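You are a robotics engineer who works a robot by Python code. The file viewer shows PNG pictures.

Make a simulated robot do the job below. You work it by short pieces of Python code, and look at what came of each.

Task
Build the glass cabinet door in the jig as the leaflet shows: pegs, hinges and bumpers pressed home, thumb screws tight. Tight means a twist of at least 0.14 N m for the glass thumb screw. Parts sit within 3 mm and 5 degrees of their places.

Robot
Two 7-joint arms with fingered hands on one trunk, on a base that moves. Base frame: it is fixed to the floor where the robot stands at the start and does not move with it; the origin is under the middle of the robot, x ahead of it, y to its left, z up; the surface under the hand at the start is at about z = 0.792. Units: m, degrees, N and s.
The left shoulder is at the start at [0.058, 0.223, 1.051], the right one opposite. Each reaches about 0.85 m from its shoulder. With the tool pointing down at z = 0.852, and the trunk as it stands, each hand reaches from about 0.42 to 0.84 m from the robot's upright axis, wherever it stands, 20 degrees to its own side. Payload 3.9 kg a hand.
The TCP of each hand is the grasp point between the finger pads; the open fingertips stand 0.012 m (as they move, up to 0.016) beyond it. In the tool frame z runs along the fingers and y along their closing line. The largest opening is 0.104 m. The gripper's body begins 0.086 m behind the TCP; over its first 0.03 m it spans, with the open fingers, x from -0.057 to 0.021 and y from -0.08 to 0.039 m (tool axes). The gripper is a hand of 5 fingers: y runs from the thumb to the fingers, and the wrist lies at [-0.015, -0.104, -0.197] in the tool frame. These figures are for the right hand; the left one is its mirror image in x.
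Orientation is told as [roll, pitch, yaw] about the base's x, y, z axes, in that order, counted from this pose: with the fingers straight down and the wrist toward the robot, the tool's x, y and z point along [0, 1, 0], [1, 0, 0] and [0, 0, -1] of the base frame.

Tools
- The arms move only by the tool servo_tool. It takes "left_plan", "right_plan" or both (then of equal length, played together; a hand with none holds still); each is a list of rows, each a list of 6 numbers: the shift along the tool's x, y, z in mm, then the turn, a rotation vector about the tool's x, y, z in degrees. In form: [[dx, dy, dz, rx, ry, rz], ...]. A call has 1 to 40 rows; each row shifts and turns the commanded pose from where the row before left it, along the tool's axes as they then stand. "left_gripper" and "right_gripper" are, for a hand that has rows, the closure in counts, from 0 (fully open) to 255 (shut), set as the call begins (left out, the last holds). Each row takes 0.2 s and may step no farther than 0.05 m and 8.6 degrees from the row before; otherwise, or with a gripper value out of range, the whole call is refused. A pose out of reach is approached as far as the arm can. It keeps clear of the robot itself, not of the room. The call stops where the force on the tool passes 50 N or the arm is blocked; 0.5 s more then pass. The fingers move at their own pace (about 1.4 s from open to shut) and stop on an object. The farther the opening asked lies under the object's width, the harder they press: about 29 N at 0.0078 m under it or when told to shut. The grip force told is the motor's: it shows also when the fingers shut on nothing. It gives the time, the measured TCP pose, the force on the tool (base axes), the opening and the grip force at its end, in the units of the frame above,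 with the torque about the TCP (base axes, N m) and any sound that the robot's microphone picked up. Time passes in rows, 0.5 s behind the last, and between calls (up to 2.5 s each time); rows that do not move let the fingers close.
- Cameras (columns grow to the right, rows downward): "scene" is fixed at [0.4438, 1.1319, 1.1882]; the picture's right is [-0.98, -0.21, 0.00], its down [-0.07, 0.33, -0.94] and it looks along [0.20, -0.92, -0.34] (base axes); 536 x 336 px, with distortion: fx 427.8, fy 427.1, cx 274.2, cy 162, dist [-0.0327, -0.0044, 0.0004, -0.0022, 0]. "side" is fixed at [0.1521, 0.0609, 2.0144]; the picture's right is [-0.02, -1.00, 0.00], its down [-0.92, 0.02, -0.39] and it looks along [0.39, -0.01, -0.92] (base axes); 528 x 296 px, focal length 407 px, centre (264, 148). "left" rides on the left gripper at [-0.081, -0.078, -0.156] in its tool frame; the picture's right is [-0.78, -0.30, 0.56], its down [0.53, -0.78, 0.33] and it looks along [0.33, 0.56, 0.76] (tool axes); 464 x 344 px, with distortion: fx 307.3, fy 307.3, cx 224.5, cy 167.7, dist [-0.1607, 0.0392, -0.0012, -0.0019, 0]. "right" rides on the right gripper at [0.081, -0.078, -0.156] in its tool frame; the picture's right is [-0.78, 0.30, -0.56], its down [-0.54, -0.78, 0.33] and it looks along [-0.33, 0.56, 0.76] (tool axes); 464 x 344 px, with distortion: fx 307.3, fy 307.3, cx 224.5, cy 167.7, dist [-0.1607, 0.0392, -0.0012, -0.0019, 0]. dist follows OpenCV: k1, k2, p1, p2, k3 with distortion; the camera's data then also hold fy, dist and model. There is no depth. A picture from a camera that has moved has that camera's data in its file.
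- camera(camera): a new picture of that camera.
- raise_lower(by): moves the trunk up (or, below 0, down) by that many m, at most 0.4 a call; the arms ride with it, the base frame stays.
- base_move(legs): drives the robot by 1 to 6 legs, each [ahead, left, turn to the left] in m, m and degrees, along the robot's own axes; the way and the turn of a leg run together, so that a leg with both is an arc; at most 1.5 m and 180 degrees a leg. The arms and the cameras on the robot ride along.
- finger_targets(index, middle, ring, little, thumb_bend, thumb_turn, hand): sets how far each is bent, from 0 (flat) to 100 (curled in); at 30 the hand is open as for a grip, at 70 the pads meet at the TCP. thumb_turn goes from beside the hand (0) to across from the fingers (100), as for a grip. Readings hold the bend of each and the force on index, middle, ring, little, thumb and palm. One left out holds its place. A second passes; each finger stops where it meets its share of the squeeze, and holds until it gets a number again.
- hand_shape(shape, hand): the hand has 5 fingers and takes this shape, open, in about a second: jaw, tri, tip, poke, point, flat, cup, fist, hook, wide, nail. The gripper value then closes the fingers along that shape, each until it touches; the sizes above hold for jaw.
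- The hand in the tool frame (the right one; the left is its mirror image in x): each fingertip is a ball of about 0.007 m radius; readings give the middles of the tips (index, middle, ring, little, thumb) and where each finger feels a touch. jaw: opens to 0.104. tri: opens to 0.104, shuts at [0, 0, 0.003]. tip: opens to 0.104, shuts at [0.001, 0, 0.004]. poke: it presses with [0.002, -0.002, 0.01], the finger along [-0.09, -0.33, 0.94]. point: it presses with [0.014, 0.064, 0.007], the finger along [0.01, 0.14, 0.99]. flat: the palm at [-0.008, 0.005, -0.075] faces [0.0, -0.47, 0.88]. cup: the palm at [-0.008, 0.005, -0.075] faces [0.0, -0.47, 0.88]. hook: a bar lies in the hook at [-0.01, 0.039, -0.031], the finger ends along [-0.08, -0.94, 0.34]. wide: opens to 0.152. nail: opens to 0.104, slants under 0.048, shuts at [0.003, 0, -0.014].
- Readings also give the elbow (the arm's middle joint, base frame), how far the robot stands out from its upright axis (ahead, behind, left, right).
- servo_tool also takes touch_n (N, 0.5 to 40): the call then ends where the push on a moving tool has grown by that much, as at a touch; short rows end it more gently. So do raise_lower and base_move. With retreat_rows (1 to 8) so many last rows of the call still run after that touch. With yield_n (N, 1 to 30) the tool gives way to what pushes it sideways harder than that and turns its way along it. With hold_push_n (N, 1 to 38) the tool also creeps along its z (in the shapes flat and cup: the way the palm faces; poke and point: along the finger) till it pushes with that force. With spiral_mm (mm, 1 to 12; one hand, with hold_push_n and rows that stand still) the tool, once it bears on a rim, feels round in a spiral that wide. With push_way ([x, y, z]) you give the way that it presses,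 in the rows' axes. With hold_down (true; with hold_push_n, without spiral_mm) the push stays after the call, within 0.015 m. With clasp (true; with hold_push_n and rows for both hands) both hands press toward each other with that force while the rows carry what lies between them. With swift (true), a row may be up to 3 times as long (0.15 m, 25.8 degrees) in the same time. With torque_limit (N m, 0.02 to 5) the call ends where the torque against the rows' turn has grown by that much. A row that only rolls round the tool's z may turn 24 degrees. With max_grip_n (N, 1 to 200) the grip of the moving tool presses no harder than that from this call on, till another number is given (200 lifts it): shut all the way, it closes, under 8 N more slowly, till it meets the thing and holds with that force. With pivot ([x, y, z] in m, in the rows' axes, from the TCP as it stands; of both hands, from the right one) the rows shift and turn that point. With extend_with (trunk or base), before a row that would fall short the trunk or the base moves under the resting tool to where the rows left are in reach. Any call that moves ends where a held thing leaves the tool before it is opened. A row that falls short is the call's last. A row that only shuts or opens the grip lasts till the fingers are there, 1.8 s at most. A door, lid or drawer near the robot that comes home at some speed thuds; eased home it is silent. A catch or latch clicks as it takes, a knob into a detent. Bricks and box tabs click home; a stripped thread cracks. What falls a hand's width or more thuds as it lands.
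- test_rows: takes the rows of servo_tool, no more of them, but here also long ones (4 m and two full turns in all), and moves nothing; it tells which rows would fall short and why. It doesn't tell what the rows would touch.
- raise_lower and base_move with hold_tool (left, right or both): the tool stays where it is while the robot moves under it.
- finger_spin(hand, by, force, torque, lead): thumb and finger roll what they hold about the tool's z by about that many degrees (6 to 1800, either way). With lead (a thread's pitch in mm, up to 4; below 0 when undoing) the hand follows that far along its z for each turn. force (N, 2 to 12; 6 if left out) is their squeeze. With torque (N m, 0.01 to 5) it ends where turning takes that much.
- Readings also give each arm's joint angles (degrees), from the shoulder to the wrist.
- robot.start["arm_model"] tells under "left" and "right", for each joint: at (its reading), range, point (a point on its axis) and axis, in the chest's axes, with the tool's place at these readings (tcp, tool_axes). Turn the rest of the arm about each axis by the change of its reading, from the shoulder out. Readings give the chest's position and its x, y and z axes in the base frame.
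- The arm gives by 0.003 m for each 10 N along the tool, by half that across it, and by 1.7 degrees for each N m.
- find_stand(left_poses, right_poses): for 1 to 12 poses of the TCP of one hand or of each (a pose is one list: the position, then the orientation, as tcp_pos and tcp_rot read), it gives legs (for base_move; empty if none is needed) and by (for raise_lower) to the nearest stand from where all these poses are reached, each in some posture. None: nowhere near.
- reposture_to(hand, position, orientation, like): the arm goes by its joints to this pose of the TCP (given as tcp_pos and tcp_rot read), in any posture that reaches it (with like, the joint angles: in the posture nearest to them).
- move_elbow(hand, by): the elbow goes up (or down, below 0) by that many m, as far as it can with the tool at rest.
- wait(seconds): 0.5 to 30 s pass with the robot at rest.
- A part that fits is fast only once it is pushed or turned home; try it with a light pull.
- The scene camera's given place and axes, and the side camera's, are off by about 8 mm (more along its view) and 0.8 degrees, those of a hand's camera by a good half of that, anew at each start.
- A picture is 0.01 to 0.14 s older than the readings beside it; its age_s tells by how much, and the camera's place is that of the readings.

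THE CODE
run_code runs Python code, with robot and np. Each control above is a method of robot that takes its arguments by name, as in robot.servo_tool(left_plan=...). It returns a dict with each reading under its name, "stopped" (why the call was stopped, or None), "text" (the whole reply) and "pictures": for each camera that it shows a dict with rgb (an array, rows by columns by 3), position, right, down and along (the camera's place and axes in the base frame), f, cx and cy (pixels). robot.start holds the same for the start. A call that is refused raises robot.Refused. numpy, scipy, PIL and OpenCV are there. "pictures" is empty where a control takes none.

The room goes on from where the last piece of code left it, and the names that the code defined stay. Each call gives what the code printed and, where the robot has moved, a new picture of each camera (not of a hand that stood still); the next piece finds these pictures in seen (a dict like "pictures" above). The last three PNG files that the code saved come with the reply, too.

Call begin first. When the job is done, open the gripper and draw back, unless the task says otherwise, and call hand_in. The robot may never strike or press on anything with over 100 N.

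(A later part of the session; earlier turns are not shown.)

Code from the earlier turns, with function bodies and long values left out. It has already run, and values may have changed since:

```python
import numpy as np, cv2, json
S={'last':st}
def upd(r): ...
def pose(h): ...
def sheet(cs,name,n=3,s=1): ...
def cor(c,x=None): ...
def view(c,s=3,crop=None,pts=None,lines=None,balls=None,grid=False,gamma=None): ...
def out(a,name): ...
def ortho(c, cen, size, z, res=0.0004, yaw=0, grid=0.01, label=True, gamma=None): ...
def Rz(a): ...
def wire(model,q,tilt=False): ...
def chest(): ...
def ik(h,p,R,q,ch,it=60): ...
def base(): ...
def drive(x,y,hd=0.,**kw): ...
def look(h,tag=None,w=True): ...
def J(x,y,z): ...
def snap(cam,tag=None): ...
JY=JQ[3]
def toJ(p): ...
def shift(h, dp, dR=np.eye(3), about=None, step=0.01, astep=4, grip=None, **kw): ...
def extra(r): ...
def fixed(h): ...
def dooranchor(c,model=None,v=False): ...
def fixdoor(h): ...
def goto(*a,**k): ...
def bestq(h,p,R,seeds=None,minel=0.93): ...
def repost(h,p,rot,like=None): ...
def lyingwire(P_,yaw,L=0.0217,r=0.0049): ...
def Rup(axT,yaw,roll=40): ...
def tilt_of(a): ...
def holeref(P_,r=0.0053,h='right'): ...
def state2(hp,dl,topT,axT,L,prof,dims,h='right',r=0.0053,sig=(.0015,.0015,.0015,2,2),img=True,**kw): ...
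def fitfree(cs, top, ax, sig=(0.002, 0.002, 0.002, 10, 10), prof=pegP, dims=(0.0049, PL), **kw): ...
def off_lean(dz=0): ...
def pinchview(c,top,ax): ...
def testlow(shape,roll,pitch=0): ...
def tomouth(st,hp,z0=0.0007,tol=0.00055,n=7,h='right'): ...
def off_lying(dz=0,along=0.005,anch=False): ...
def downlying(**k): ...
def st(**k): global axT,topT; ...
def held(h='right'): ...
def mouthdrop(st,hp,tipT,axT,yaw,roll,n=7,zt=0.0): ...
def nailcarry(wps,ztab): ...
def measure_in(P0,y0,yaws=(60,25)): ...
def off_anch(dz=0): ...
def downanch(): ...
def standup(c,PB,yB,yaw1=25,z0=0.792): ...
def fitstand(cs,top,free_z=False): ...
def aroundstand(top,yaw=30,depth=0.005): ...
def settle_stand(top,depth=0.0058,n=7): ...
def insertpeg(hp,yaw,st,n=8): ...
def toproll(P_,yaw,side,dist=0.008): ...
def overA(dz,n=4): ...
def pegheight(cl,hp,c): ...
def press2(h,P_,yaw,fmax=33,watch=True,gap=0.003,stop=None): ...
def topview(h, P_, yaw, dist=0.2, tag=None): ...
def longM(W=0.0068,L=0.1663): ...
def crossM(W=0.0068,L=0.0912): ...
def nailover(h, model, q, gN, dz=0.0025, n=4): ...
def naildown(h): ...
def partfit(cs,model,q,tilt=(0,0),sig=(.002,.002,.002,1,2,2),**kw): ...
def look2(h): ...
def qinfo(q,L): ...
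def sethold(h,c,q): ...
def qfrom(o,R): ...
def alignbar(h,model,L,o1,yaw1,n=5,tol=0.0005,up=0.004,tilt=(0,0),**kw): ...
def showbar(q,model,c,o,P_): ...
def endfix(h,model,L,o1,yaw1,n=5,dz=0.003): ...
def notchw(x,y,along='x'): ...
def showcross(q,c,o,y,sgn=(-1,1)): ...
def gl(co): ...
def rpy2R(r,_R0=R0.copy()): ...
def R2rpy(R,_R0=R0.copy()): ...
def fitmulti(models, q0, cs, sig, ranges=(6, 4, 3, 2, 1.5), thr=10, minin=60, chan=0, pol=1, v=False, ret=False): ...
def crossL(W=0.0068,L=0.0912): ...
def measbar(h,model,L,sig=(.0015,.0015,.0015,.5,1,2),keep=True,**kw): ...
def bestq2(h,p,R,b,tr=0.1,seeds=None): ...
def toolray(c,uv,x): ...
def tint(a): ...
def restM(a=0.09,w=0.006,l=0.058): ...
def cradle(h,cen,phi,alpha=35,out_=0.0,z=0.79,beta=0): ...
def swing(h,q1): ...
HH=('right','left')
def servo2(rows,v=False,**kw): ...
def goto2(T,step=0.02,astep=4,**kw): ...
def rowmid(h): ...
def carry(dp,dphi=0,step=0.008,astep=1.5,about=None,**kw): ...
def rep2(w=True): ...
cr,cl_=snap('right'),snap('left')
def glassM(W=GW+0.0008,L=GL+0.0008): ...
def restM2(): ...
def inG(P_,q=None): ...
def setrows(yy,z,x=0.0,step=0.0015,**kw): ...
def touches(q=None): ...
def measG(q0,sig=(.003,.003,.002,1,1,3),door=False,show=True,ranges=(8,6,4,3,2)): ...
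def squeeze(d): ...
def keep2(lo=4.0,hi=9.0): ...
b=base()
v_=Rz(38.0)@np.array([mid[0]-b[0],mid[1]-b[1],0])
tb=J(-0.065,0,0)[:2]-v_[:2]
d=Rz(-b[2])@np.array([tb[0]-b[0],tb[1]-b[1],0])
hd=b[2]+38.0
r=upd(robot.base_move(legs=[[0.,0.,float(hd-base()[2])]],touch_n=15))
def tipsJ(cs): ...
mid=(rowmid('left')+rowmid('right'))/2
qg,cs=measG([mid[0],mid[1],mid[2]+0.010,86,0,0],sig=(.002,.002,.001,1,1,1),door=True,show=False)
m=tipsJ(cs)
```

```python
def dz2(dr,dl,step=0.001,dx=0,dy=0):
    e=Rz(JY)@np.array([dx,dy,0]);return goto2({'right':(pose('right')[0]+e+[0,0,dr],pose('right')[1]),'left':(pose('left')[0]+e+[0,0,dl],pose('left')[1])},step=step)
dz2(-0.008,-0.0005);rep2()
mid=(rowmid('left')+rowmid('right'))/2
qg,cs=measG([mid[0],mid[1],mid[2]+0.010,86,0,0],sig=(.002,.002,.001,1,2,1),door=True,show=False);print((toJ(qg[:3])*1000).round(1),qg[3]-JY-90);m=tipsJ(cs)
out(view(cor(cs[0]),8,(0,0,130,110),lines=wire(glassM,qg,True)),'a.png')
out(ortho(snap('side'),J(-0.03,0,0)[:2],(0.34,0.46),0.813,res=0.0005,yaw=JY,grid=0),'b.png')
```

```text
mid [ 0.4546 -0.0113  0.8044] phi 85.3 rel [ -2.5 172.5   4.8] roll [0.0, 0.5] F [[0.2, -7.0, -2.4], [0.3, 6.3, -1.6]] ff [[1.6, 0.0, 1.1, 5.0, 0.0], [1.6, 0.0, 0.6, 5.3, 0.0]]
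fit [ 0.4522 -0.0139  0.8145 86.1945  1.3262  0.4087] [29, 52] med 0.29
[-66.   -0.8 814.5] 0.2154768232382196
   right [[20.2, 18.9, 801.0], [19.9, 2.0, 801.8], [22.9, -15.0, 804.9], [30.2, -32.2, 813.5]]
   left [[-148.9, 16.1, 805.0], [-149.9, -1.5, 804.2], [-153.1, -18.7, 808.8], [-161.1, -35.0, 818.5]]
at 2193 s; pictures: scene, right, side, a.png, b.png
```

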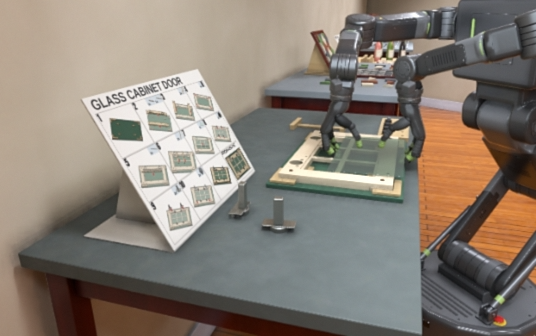

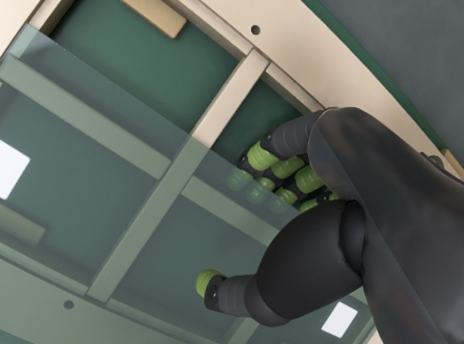

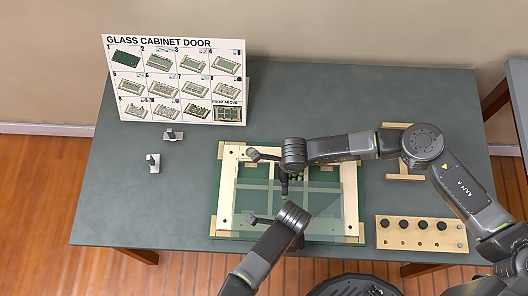

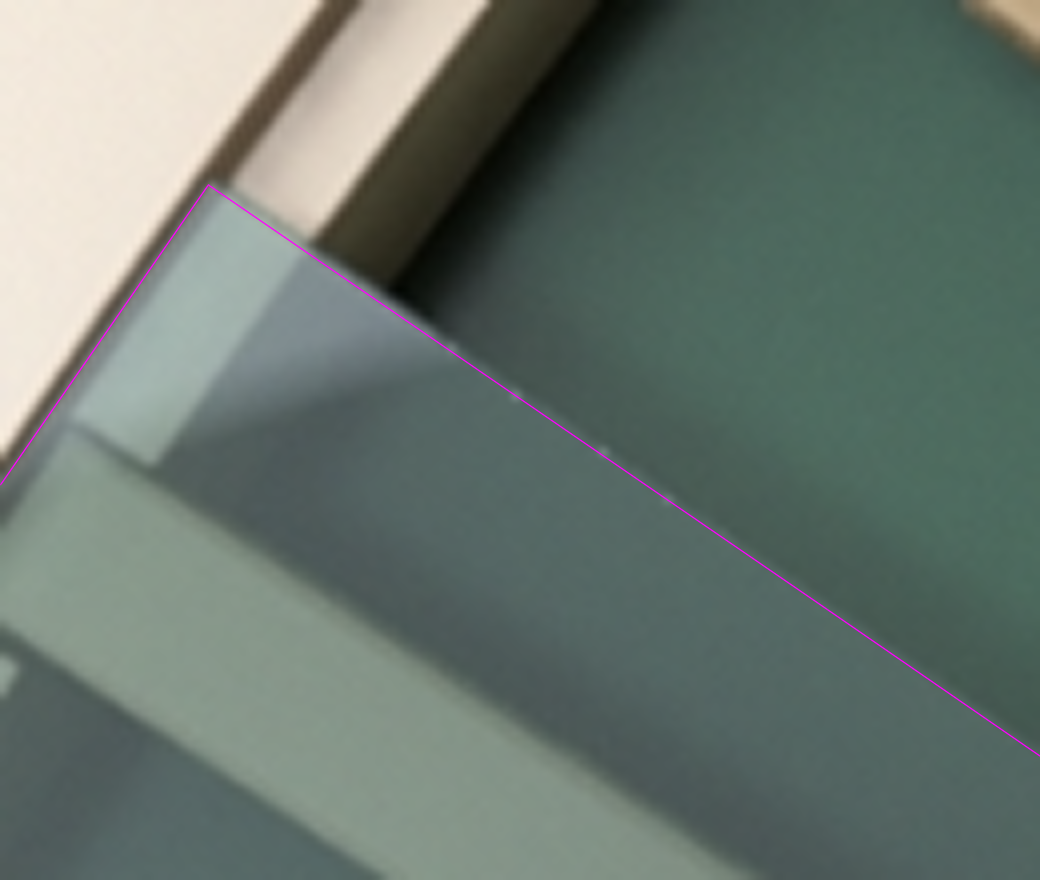

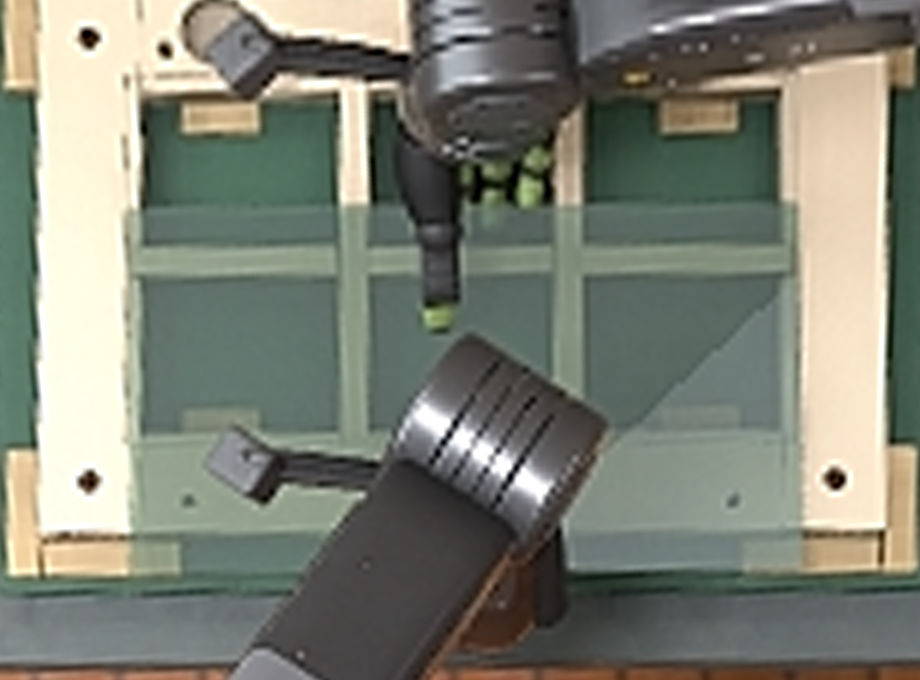

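```python
def mv2(er,el,step=0.001,**kw):
    Q=Rz(JY);return goto2({'right':(pose('right')[0]+Q@np.array(er),pose('right')[1]),'left':(pose('left')[0]+Q@np.array(el),pose('left')[1])},step=step,**kw)
mv2([0.002,0,-0.001],[-0.002,0,-0.002],0.0006);rep2()
mv2([0.003,0,0],[-0.003,0,-0.001],0.0006);rep2()
mv2([0.004,0,0],[-0.003,0,-0.001],0.0006);rep2()
mv2([0.011,0,0.001],[-0.012,0,0],0.001);rep2()
qg,cs=measG(qg,sig=(.002,.002,.001,1,2,1),door=True,show=False);print((toJ(qg[:3])*1000).round(1),qg[3]-JY-90);m=tipsJ(cs)
out(view(cor(cs[0]),8,(0,0,130,110),lines=wire(glassM,qg,True)),'a.png')
out(ortho(snap('side'),J(-0.03,0,0)[:2],(0.34,0.46),0.812,res=0.0005,yaw=JY,grid=0),'b.png')
```

```text
mid [ 0.4551 -0.0106  0.804 ] phi 85.3 rel [ -3.2 172.4   5.4] roll [-0.0, 0.6] F [[0.3, -4.8, -1.2], [-0.3, 4.7, -1.9]] ff [[0.4, 0.0, 0.4, 4.0, 0.0], [1.2, 0.0, 0.4, 3.4, 0.0]]
mid [ 0.4555 -0.0105  0.8032] phi 85.2 rel [ -5.  176.4   2.9] roll [-0.2, 0.5] F [[0.0, -0.4, 0.2], [-1.1, 0.8, -1.1]] ff [[0.0, 0.0, 0.1, 0.0, 0.1], [0.8, 0.0, 0.3, 0.2, 0.0]]
mid [ 0.4565 -0.0123  0.8025] phi 85.2 rel [ -4.3 182.6   2.9] roll [-0.2, 0.5] F [[-0.1, 0.2, 0.7], [-0.2, 0.1, -1.0]] ff [[0.7, 0.1, 0.0, 0.0, 0.1], [0.6, 0.1, 0.3, 0.0, 0.0]]
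mid [ 0.4564 -0.0104  0.8029] phi 85.2 rel [ -3.8 204.5   1.2] roll [-0.2, 0.5] F [[0.1, -0.4, -0.0], [-0.2, 0.3, 0.2]] ff [[0.0, 0.0, 0.1, 0.0, 0.1], [0.0, 0.0, 0.1, 0.1, 0.0]]
fit [ 0.452  -0.0126  0.815  85.9879 -1.473  -0.3106] [31, 45] med 0.19
[-66.4   0.5 815. ] 0.008920527674476375
   right [[38.7, 21.1, 800.3], [38.3, 3.4, 800.8], [40.7, -12.4, 803.1], [48.8, -28.6, 811.6]]
   left [[-162.8, 18.3, 802.1], [-163.0, 1.6, 801.1], [-166.0, -14.1, 805.5], [-175.6, -29.3, 814.3]]
at 2204 s; pictures: scene, right, left, side, a.png, b.png
```

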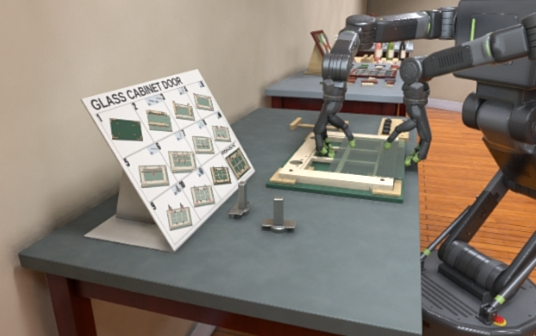

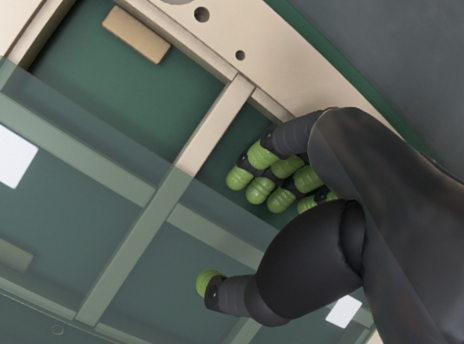

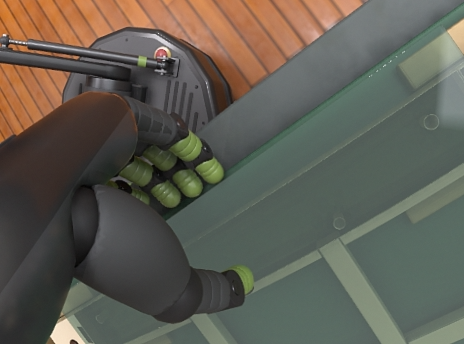

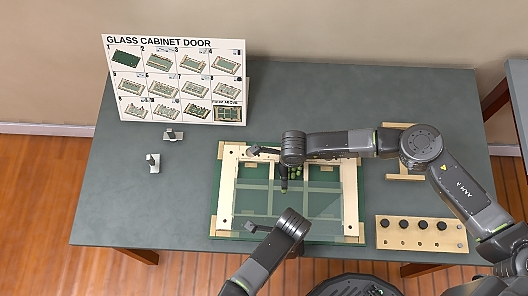

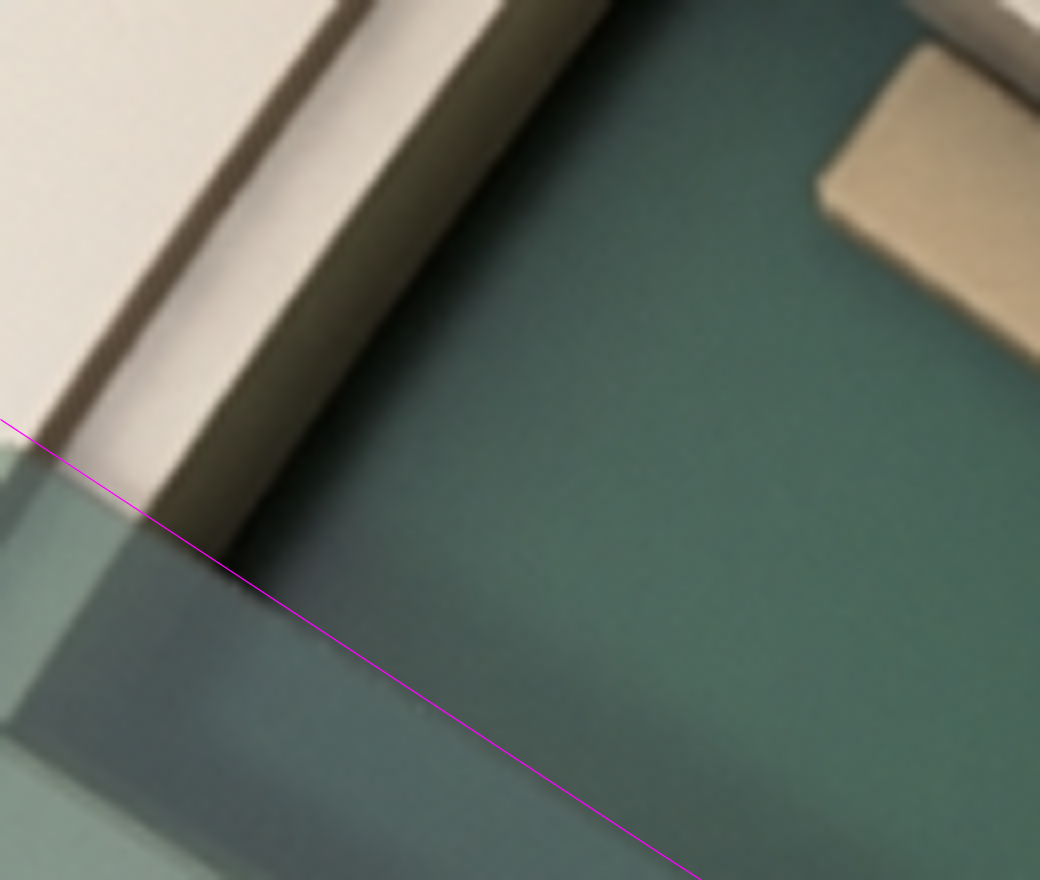

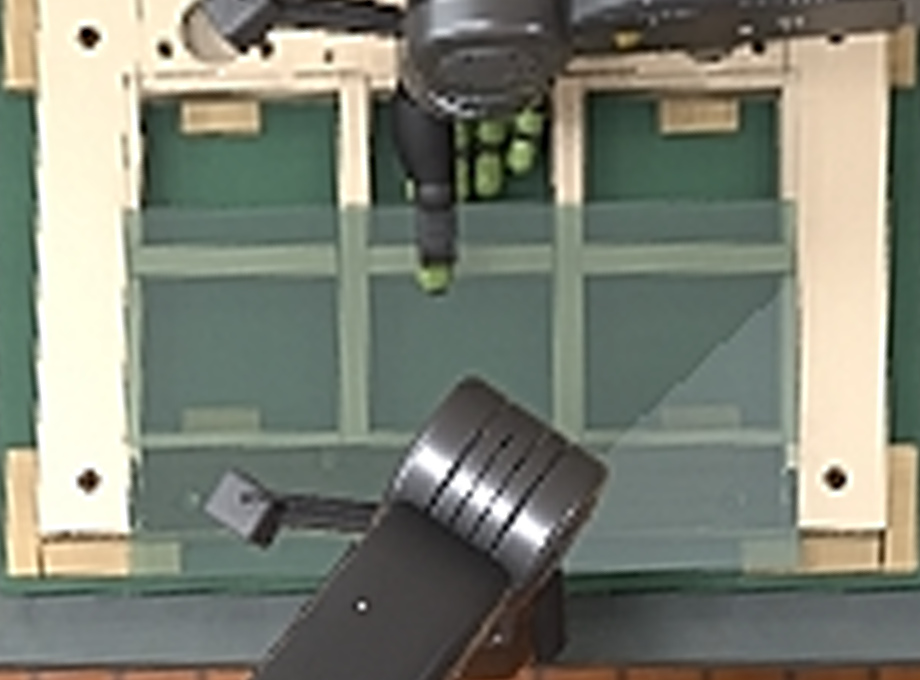

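```python
mv2([0.004,0,0.002],[-0.009,0,0.002],0.002);mv2([0.004,0,0.025],[-0.004,0,0.025],0.004);rep2()
mv2([0,0,0.11],[0,0,0.11],0.02)
cen=(rowmid('left')+rowmid('right'))/2
carry([0,0,0],-26,astep=4);carry([0,0,0],-22,astep=4)
b=base();print(b)
r=upd(robot.base_move(legs=[[0.,0.,float(-b[2])]]));drive(0.05,-0.05)
print([pose(h)[0] for h in HH],[S['last'][h+'_joint angles'] for h in HH])
for h in HH: upd(robot.hand_shape(shape='fist',hand=h))
TG={}
for h,p,rot in(('right',[0.52,-0.27,0.96],[0,-10,35]),('left',[0.52,0.17,0.96],[0,-10,-35])):
    x=bestq(h,p,rot);TG[h]=(p,rot,x[1]);print(x);swing(h,x[1])
```

```text
mid [ 0.4525 -0.0106  0.8308] phi 85.2 rel [ -3.1 226.2   3.9] roll [-0.2, 0.5] F [[-0.7, -0.1, 0.0], [-0.2, 0.1, 0.0]] ff [[0.1, 0.1, 0.1, 0.0, 0.0], [0.0, 0.0, 0.1, 0.0, 0.0]]
[ 0.066  -0.3116 39.1   ]
base [ 0.0484 -0.0447 -0.8   ] None {}
[array([ 0.5456, -0.1471,  0.9604]), array([0.5526, 0.0282, 0.9616])] [[104.4, 30.5, -101.7, 91.4, -81.4, 86.0, -29.0], [102.7, 27.8, -98.9, 88.9, -82.0, 87.6, -31.7]]
(25.997569368223438, array([ 33.7426,  44.668 , -15.1287, 118.0024,  60.7905, -78.886 ,   1.4548]), array([ 0.205 , -0.4966,  0.9665]))
right swing [ 0.5  -0.27  0.95] [0.67 0.03 1.22]
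(24.141009563597223, array([ 32.4835,  45.5306, -14.4288, 119.859 ,  59.8592, -78.9204,   3.6932]), array([0.2116, 0.4064, 0.9665]))
left swing [ 0.5  -0.14  0.95] [0.67 0.17 1.22]
at 2221 s; pictures: scene, right, left, side
```

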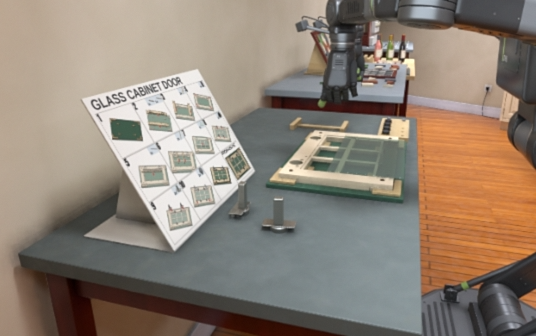

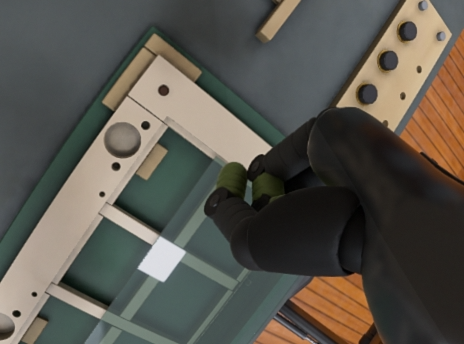

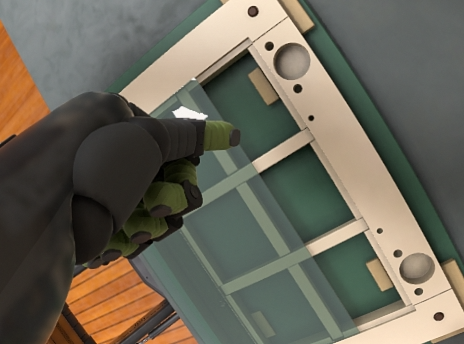

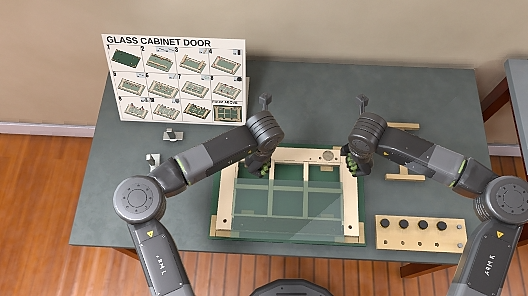

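```python
goto2({'right':(np.array([0.52,-0.34,0.97]),pose('right')[1]),'left':(np.array([0.50,0.22,0.97]),pose('left')[1])},step=0.03)
for h,p,rot in(('right',[0.54,-0.30,0.96],[0,-5,35]),('left',[0.52,0.19,0.96],[0,-5,-35])):
    q_=ik(h,np.array(p),rpy2R(rot),[70,50,-60,110,60,-75,20],chest(),8)[0];swing(h,q_);repost(h,p,rot,q_)
```

```text
right swing [ 0.52 -0.34  0.96] [ 0.67 -0.16  1.18]
right pos [0.5399, -0.3001, 0.9605] rot [0.0, -4.9, 34.9] F [0.2, 0.4, -0.5] T [0.01, 0.03, 0.03] w 0.0 gf 0.1 ff [0.1, 0.0, 0.0, 0.0, 0.1, 0.0] stopped None {}
[61.0, 63.3, -52.4, 109.5, 76.1, -60.7, 5.2] [0.2051, -0.555, 1.0871]
left swing [0.49 0.04 0.96] [0.64 0.22 1.18]
left pos [0.5204, 0.1897, 0.9596] rot [-0.3, -4.9, -34.7] F [0.8, 0.4, -0.9] T [-0.02, -0.01, -0.01] w 0.0962 gf 0.1 ff [0.0, 0.1, 0.0, 0.0, 0.0, 0.1] stopped None {}
[59.3, 66.5, -52.4, 116.6, 73.0, -60.0, 12.5] [0.2072, 0.4729, 1.0924]
at 2232 s; pictures: scene, right, left, side
```

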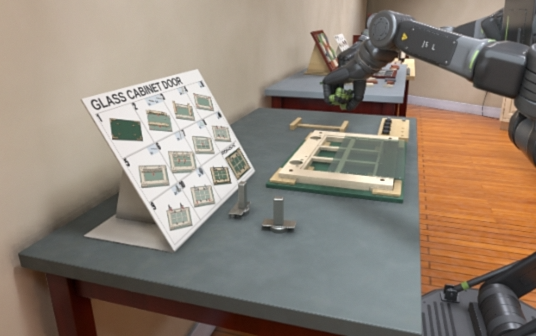

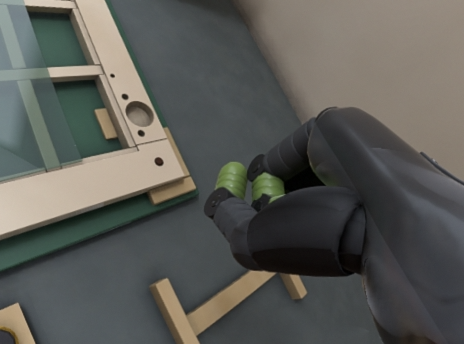

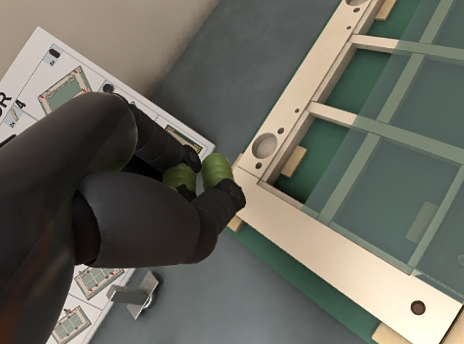

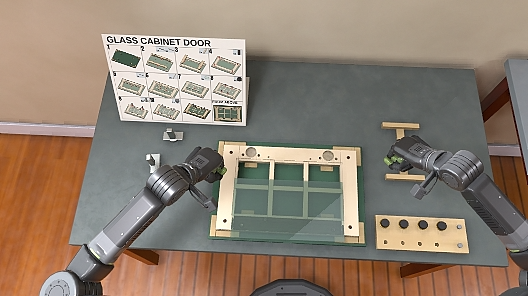

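```python
p,R=topview('left',J(-0.01,0.15,0.812),-30,0.26);print(p,R2rpy(R));goto('left',p,R)
r=upd(robot.hand_shape(shape='poke',hand='right'));r=upd(robot.wait(seconds=0.8));tP=np.array(r['right_fingertips'][0])
R=rpy2R([0,-33,35]);goto('right',J(0.006,-0.095,0.835)-R@tP,R)
cl=fixdoor('left');c=look('right');dooranchor(c)
def endsview(c,cl,x=0.02):
    return np.hstack([ortho(cl,J(x-0.05,0.165,0)[:2],(0.26,0.06),0.812,res=0.0003,yaw=JY,grid=0),ortho(c,J(x-0.05,-0.165,0)[:2],(0.26,0.06),0.812,res=0.0003,yaw=JY,grid=0)])
out(endsview(c,cl),'a.png')
```

```text
[0.5759 0.2106 0.9239] [  7.5946  24.824  -28.3262]
left pos [0.5763, 0.2106, 0.9241] rot [8.0, 24.8, -28.2] F [-0.7, -0.5, 0.2] T [0.01, 0.0, -0.01] w 0.0962 gf 0.1 ff [0.0, 0.0, 0.0, 0.0, 0.1, 0.0] stopped None {}
right pos [0.5191, -0.116, 0.8386] rot [-0.1, -33.2, 35.2] F [-0.7, 0.2, 0.0] T [0.0, 0.0, -0.02] w 0.0 gf 0.1 ff [0.0, 0.0, 0.1, 0.0, 0.0, 0.0] stopped None {}
at 2240 s; pictures: scene, right, left, side, a.png
```

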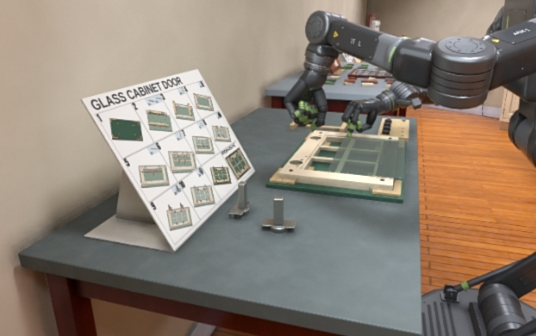

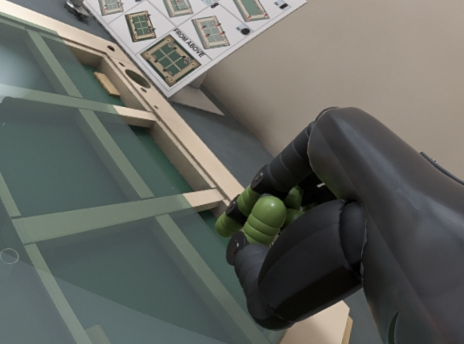

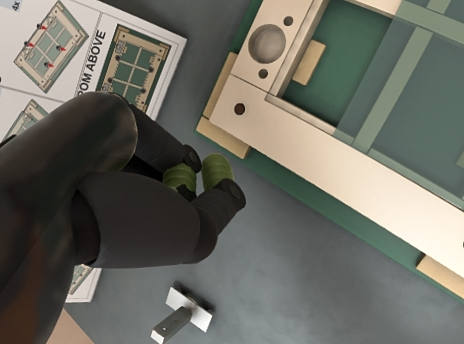

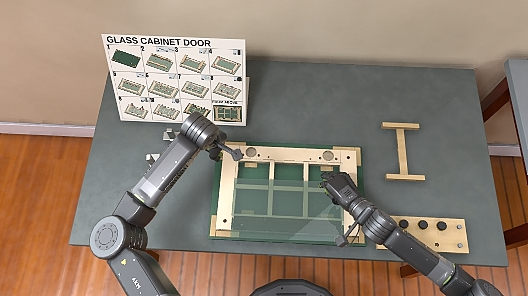

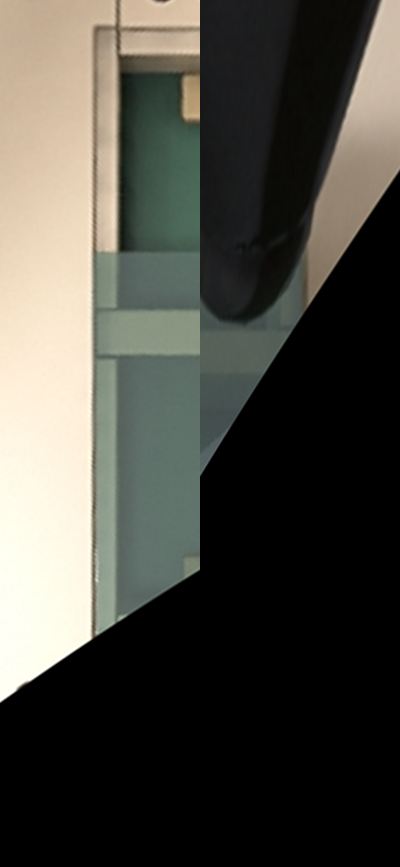

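```python
def leftend(x=0.0):
    cl=fixed('left');return ortho(cl,J(x,0.165,0)[:2],(0.16,0.03),0.812,res=0.0002,yaw=JY,grid=0)
def ftip(h='right'):
    r=upd(robot.wait(seconds=0.5));p,R=pose(h);t=toJ(p+R@np.array(r[h+'_fingertips'][0]));print('  tip',(t*1000).round(1),'F',(Rz(-JY)@r[h+'_mean force']).round(1),'ff',r[h+'_finger forces'][0],extra(r));return t,Rz(-JY)@r[h+'_mean force']
ims=[leftend()]
r=shift('right',[0,0,-0.016],step=0.002,touch_n=1.5);print(r['stopped']);t,F=ftip()
for k in range(6):
    if F[2]>4.5: break
    shift('right',[0,0,-0.0012],step=0.0006);t,F=ftip()
ims.append(leftend())
for k in range(2):
    shift('right',Rz(JY)@[0,-0.0015,0],step=0.0005);t,F=ftip();ims.append(leftend())
out(np.hstack(ims),'a.png')
```

```text
stopped in row 9 (right hand): the force on the tool changed by as much as was asked; the commanded pose now lies on the row's line, as far along as the tool got
  tip [  5.4 -94.  820.6] F [ 0.1 -0.2  1.2] ff 1.2 {}
  tip [  5.4 -97.1 819.3] F [0.5 0.6 1.8] ff 1.8 {}
  tip [  5.8 -94.5 818.9] F [0.1 0.3 1.5] ff 1.9 {}
  tip [  7.3 -94.4 818.5] F [-0.2  0.1  2.3] ff 2.5 {}
  tip [  4.8 -95.3 816.7] F [ 0.8 -0.1  5.2] ff 5.8 {}
  tip [ -2.5 -96.6 819. ] F [2.5 0.1 7.4] ff 8.3 {}
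  tip [ -0.3 -99.1 818.1] F [-2.3 -1.   6.7] ff 5.8 {}
at 2252 s; pictures: scene, right, side, a.png
```

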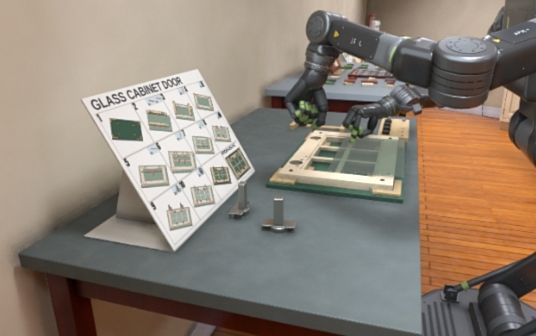

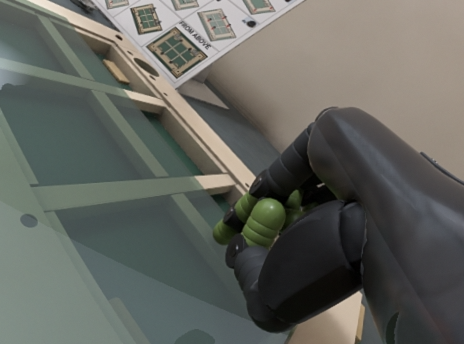

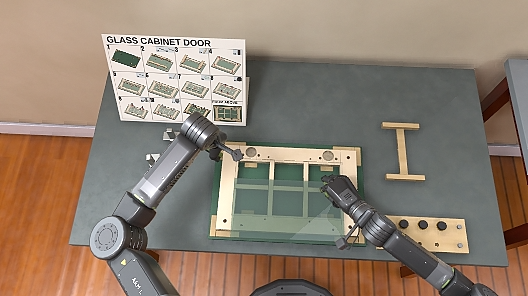

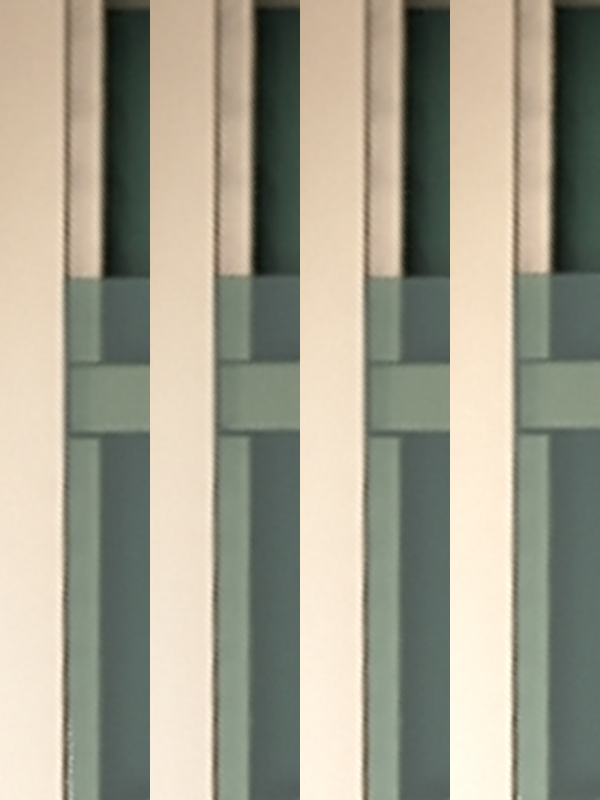

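```python
ims=[]
for k in range(4):
    shift('right',Rz(JY)@[0.0003,-0.002,0],step=0.0005);t,F=ftip();ims.append(leftend())
    if abs(F[1])>6: break
out(np.hstack(ims),'a.png')
out(ortho(snap('side'),J(-0.03,0,0)[:2],(0.34,0.46),0.812,res=0.0005,yaw=JY,grid=0),'b.png')
```

```text
tip [  6.  -98.2 817.2] F [-2.  -0.3  4. ] ff 3.6 {}
  tip [  8.6 -99.4 818.9] F [1.  1.8 3.2] ff 3.7 {}
  tip [   7.7 -102.6  817.6] F [2.  1.8 4.3] ff 4.5 {}
  tip [   4.6 -105.3  817.6] F [1.8 2.2 4.3] ff 4.5 {}
at 2260 s; pictures: scene, right, side, a.png, b.png
```

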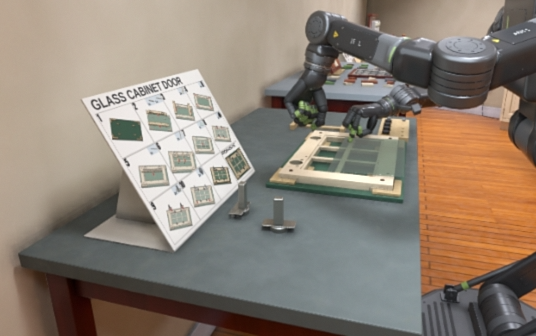

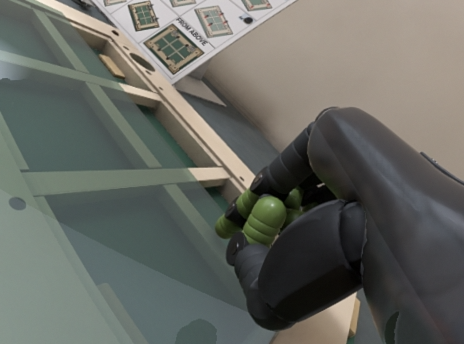

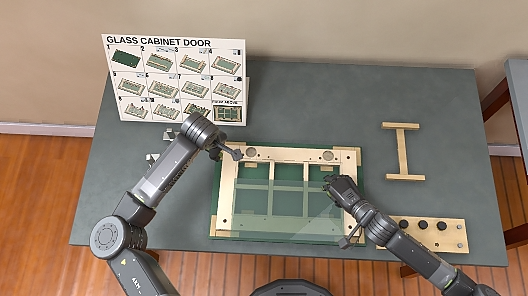

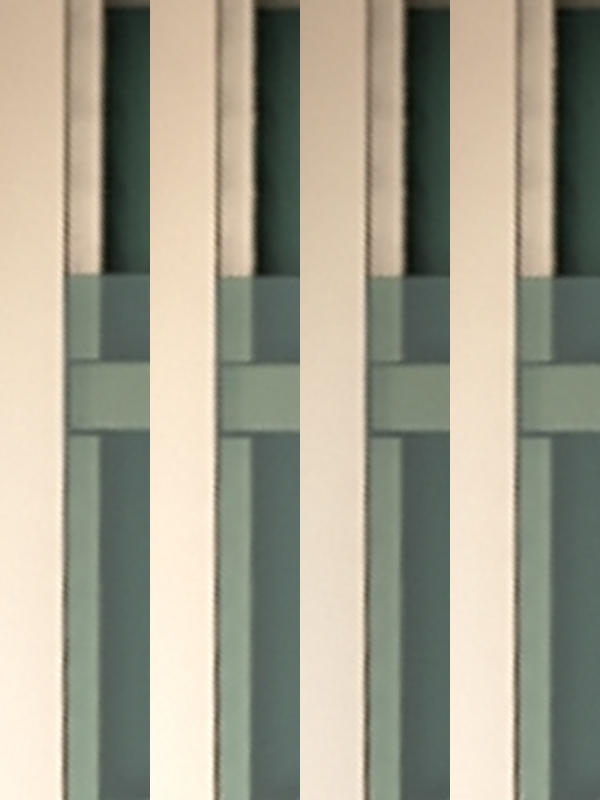

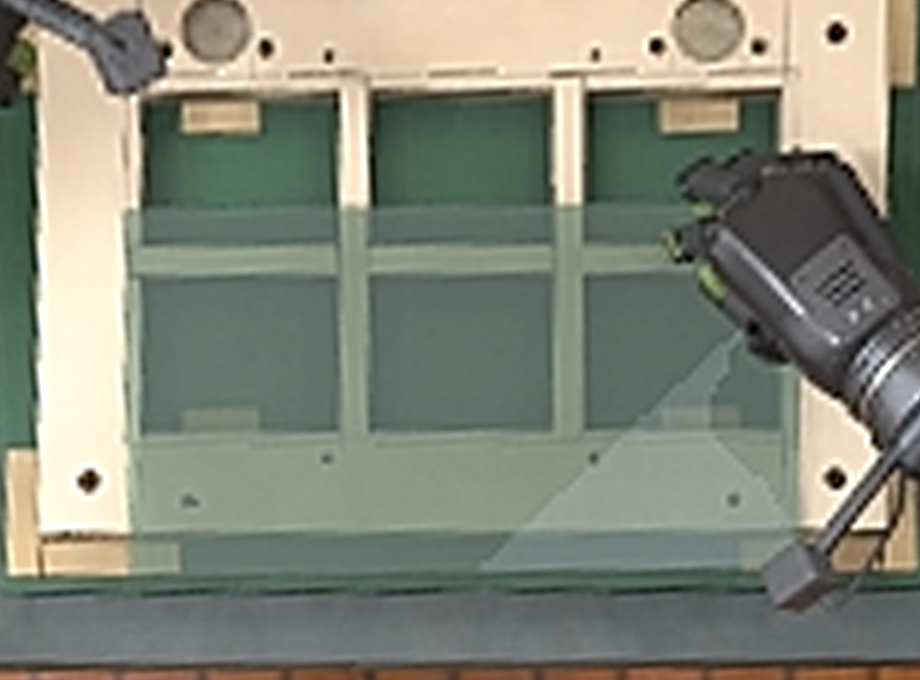

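```python
goto('left',J(0.0,0.23,0.90),[0,-15,-60],v=False)
r=upd(robot.hand_shape(shape='poke',hand='left'));r=upd(robot.wait(seconds=0.8));tPL=np.array(r['left_fingertips'][0]);print(tPL)
R=rpy2R([0,-20,-65]);goto('left',J(0.002,0.180,0.832)-R@tPL,R)
c=look('left');d=dooranchor(c);print(d*1000);t=toJ(c['tp']+c['tR']@tPL);print(t*1000)
r=shift('left',Rz(JY)@[0.002-t[0],0.179-t[1],-0.004],step=0.002)
r=shift('left',[0,0,-0.012],step=0.0012,touch_n=1.5);print(r['stopped']);ftip('left')
c=look('left');out(view(cor(c),2),'a.png')
```

```text
[-0.0024  0.0014  0.0028]
left pos [0.5367, 0.1676, 0.8369] rot [0.0, -20.2, -65.2] F [-0.3, -0.6, -0.9] T [-0.01, 0.02, 0.02] w 0.0001 gf 0.1 ff [0.1, 0.1, 0.1, 0.0, 0.0, 0.1] stopped None {}
  !! off by 4.8 mm 0.3 deg {}
[-1.7023 -1.5055  0.8382]
[  3.2472 182.1998 835.295 ]
stopped in row 11 (left hand): the force on the tool changed by as much as was asked; the commanded pose now lies on the row's line, as far along as the tool got
  tip [  2.3 180.2 818.3] F [ 0.3  0.4 -0.1] ff 0.3 {}
at 2272 s; pictures: scene, left, side, a.png
```

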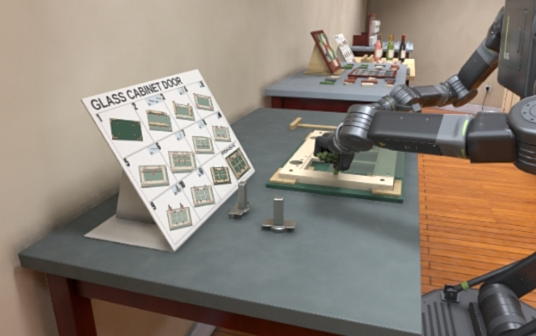

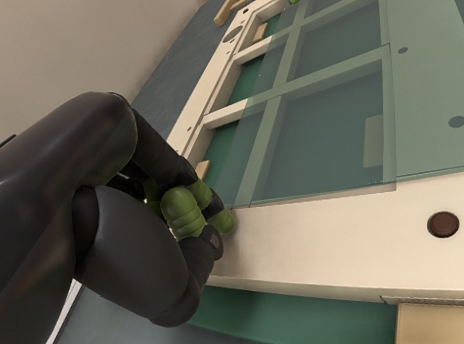

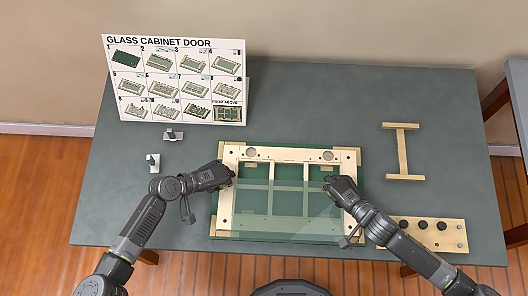

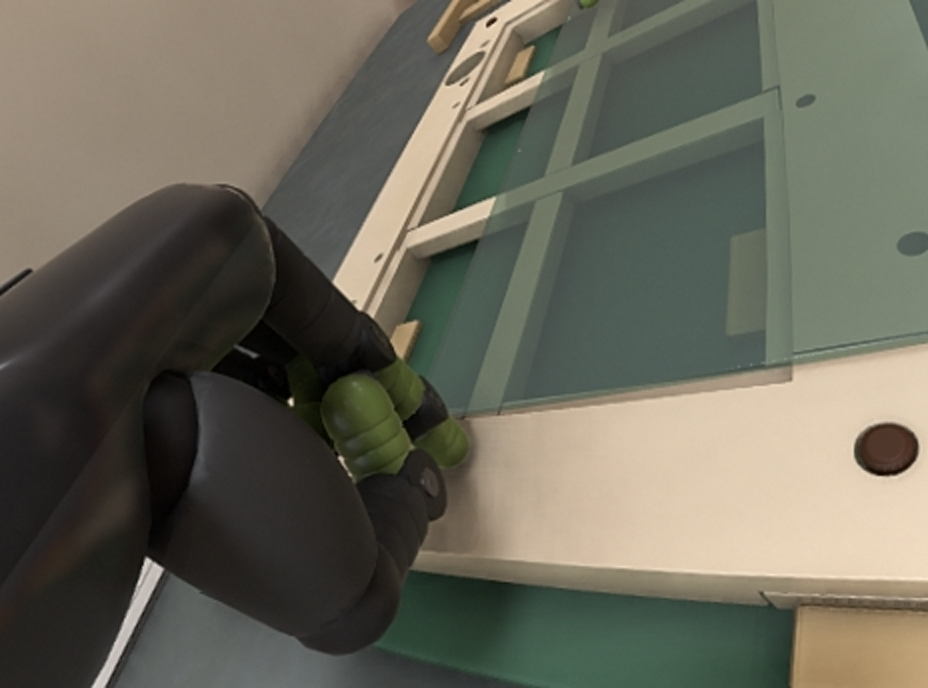

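```python
ims=[]
for k in range(9):
    shift('left',Rz(JY)@[0,-0.003 if k==0 else -0.0015,0],step=0.0006);t,F=ftip('left');print('     right',(Rz(-JY)@S['last']['right_mean force']).round(1))
    if F[1]>7 or t[1]<0.1675: break
c=look('left');out(view(cor(c),4,(180,100,464,260)),'a.png')
out(ortho(snap('side'),J(-0.03,0,0)[:2],(0.34,0.46),0.812,res=0.0005,yaw=JY,grid=0),'b.png')
```

```text
tip [  2.5 175.6 818.5] F [-0.3  0.7  2. ] ff 2.3 {}
     right [-0.5 -0.8  1.8]
  tip [  2.6 173.  818.6] F [1.3 0.2 3.3] ff 3.3 {}
     right [0.9 0.7 2. ]
  tip [ -0.4 176.  818.9] F [0.2 1.2 3.8] ff 3.7 {}
     right [1.3 0.4 2. ]
  tip [  1.3 174.  819.3] F [0.5 0.7 3.8] ff 3.9 {}
     right [0.4 0.8 1.8]
  tip [ -4.  177.4 819.4] F [ 0.1 -1.   4. ] ff 4.2 {}
     right [0.1 0.7 1.9]
  tip [ -3.  175.5 819.5] F [-1.4  1.2  4.2] ff 4.3 {}
     right [0.  0.7 1.9]
  tip [ -3.8 173.5 819.2] F [-0.1  2.3  5.5] ff 5.6 {}
     right [ 0.3 -0.   1.5]
  tip [ -3.8 173.6 820.1] F [0.5 2.6 5.6] ff 6.2 {}
     right [0.3 0.7 2.1]
  tip [ -2.5 171.8 819. ] F [-0.3  2.9  5.8] ff 7.3 {}
     right [0.4 0.1 0.7]
at 2287 s; pictures: scene, left, side, a.png, b.png
```

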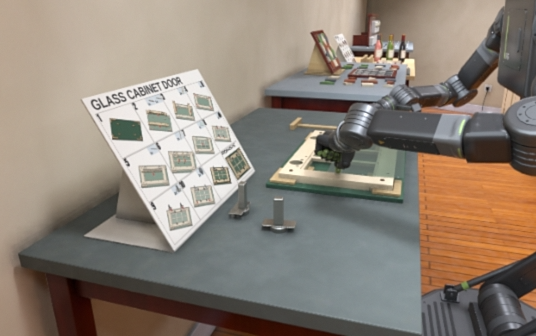

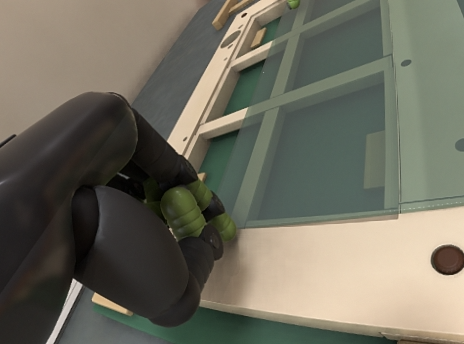

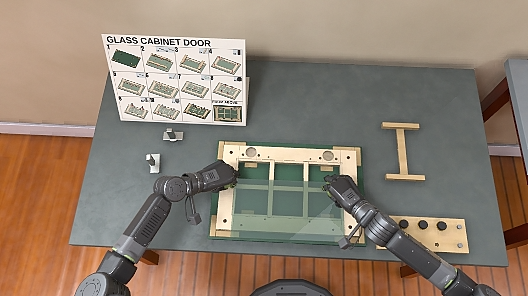

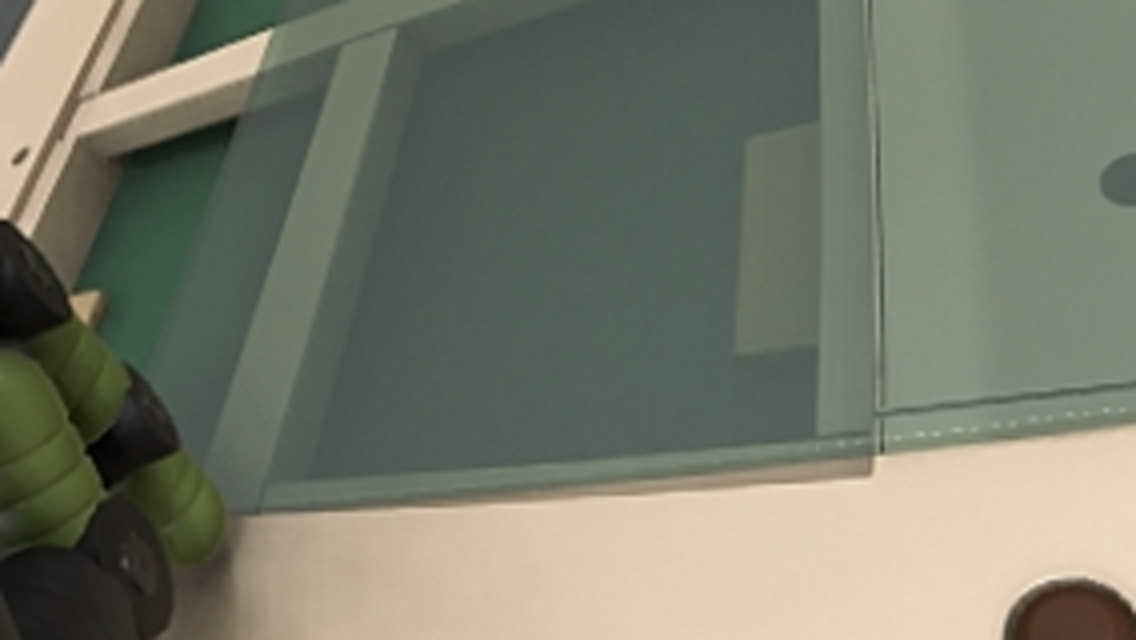

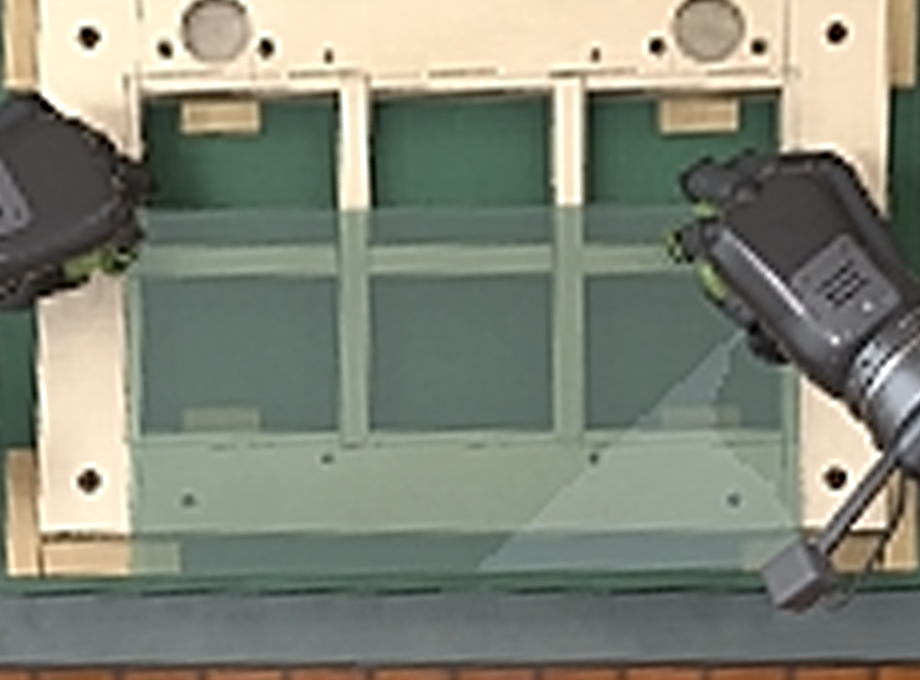

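```python
mv2([0,0,0.006],[0,0.002,0.007],0.0015);mv2([0,0,0.03],[0,0,0.03],0.01)
RR,RL=rpy2R([0,-20,22]),rpy2R([0,-20,-30])
T={'right':(J(-0.172,-0.10,0.845)-RR@tP,RR),'left':(J(-0.172,0.10,0.845)-RL@tPL,RL)}
goto2(T,step=0.015)
def tipA(h):
    c=look(h);dooranchor(c);return toJ(c['tp']+c['tR']@np.array(S['last'][h+'_fingertips'][0])),c
tr_,cr=tipA('right');tl_,cl=tipA('left');print(tr_*1000,tl_*1000)
qg=fitmulti([glassM]*2,np.r_[J(-0.066,0,0.8127),JY+90,1.9,0],[cr,cl],(.002,.002,.0005,1,.3,.1),ranges=(6,4,3,2),thr=8,minin=-999,chan=tint,v=True);print((toJ(qg[:3])*1000).round(1),qg[3]-JY-90)
sheet([view(cor(c),2,lines=wire(glassM,qg,True)) for c in(cl,cr)],'a.png',2)
```

```text
Traceback (most recent call last):
  File "code251", line 4, in <module>
    goto2(T,step=0.015)
    ~~~~~^^^^^^^^^^^^^^
  File "code231", line 13, in goto2
    return servo2({h:mkrows(*pose(h),*T[h],n=n) for h in HH},**kw)
  File "code231", line 6, in servo2
    if 'fall short' in t: raise Halt(t)
                          ^^^^^^^^^^^^^
Halt: left hand would fall short: row 12, 13 (row 12: joint 4 at its end (1 is at the shoulder); short by 0.009 m and 1.0 degrees; the last pose is in reach with the trunk moved by 0.05 m; with extend_with the robot looks for a place from which the rows are in reach)
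right hand would fall short: row 11, 12, 13 (row 11: joint 4 at its end (1 is at the shoulder); short by 0.005 m and 0.0 degrees; the last pose is in reach with the trunk moved by 0.05 m; with extend_with the robot looks for a place from which the rows are in reach)
left fingertips at the last pose, as now bent (base frame): [[0.353, 0.094, 0.845], [0.34, 0.114, 0.89], [0.343, 0.131, 0.897], [0.345, 0.144, 0.902], [0.335, 0.1, 0.885]]
right fingertips at the last pose, as now bent (base frame): [[0.338, -0.106, 0.843], [0.322, -0.124, 0.888], [0.323, -0.141, 0.895], [0.324, -0.154, 0.9], [0.32, -0.109, 0.883]]
at 2290 s; pictures: scene, right, left, side
```

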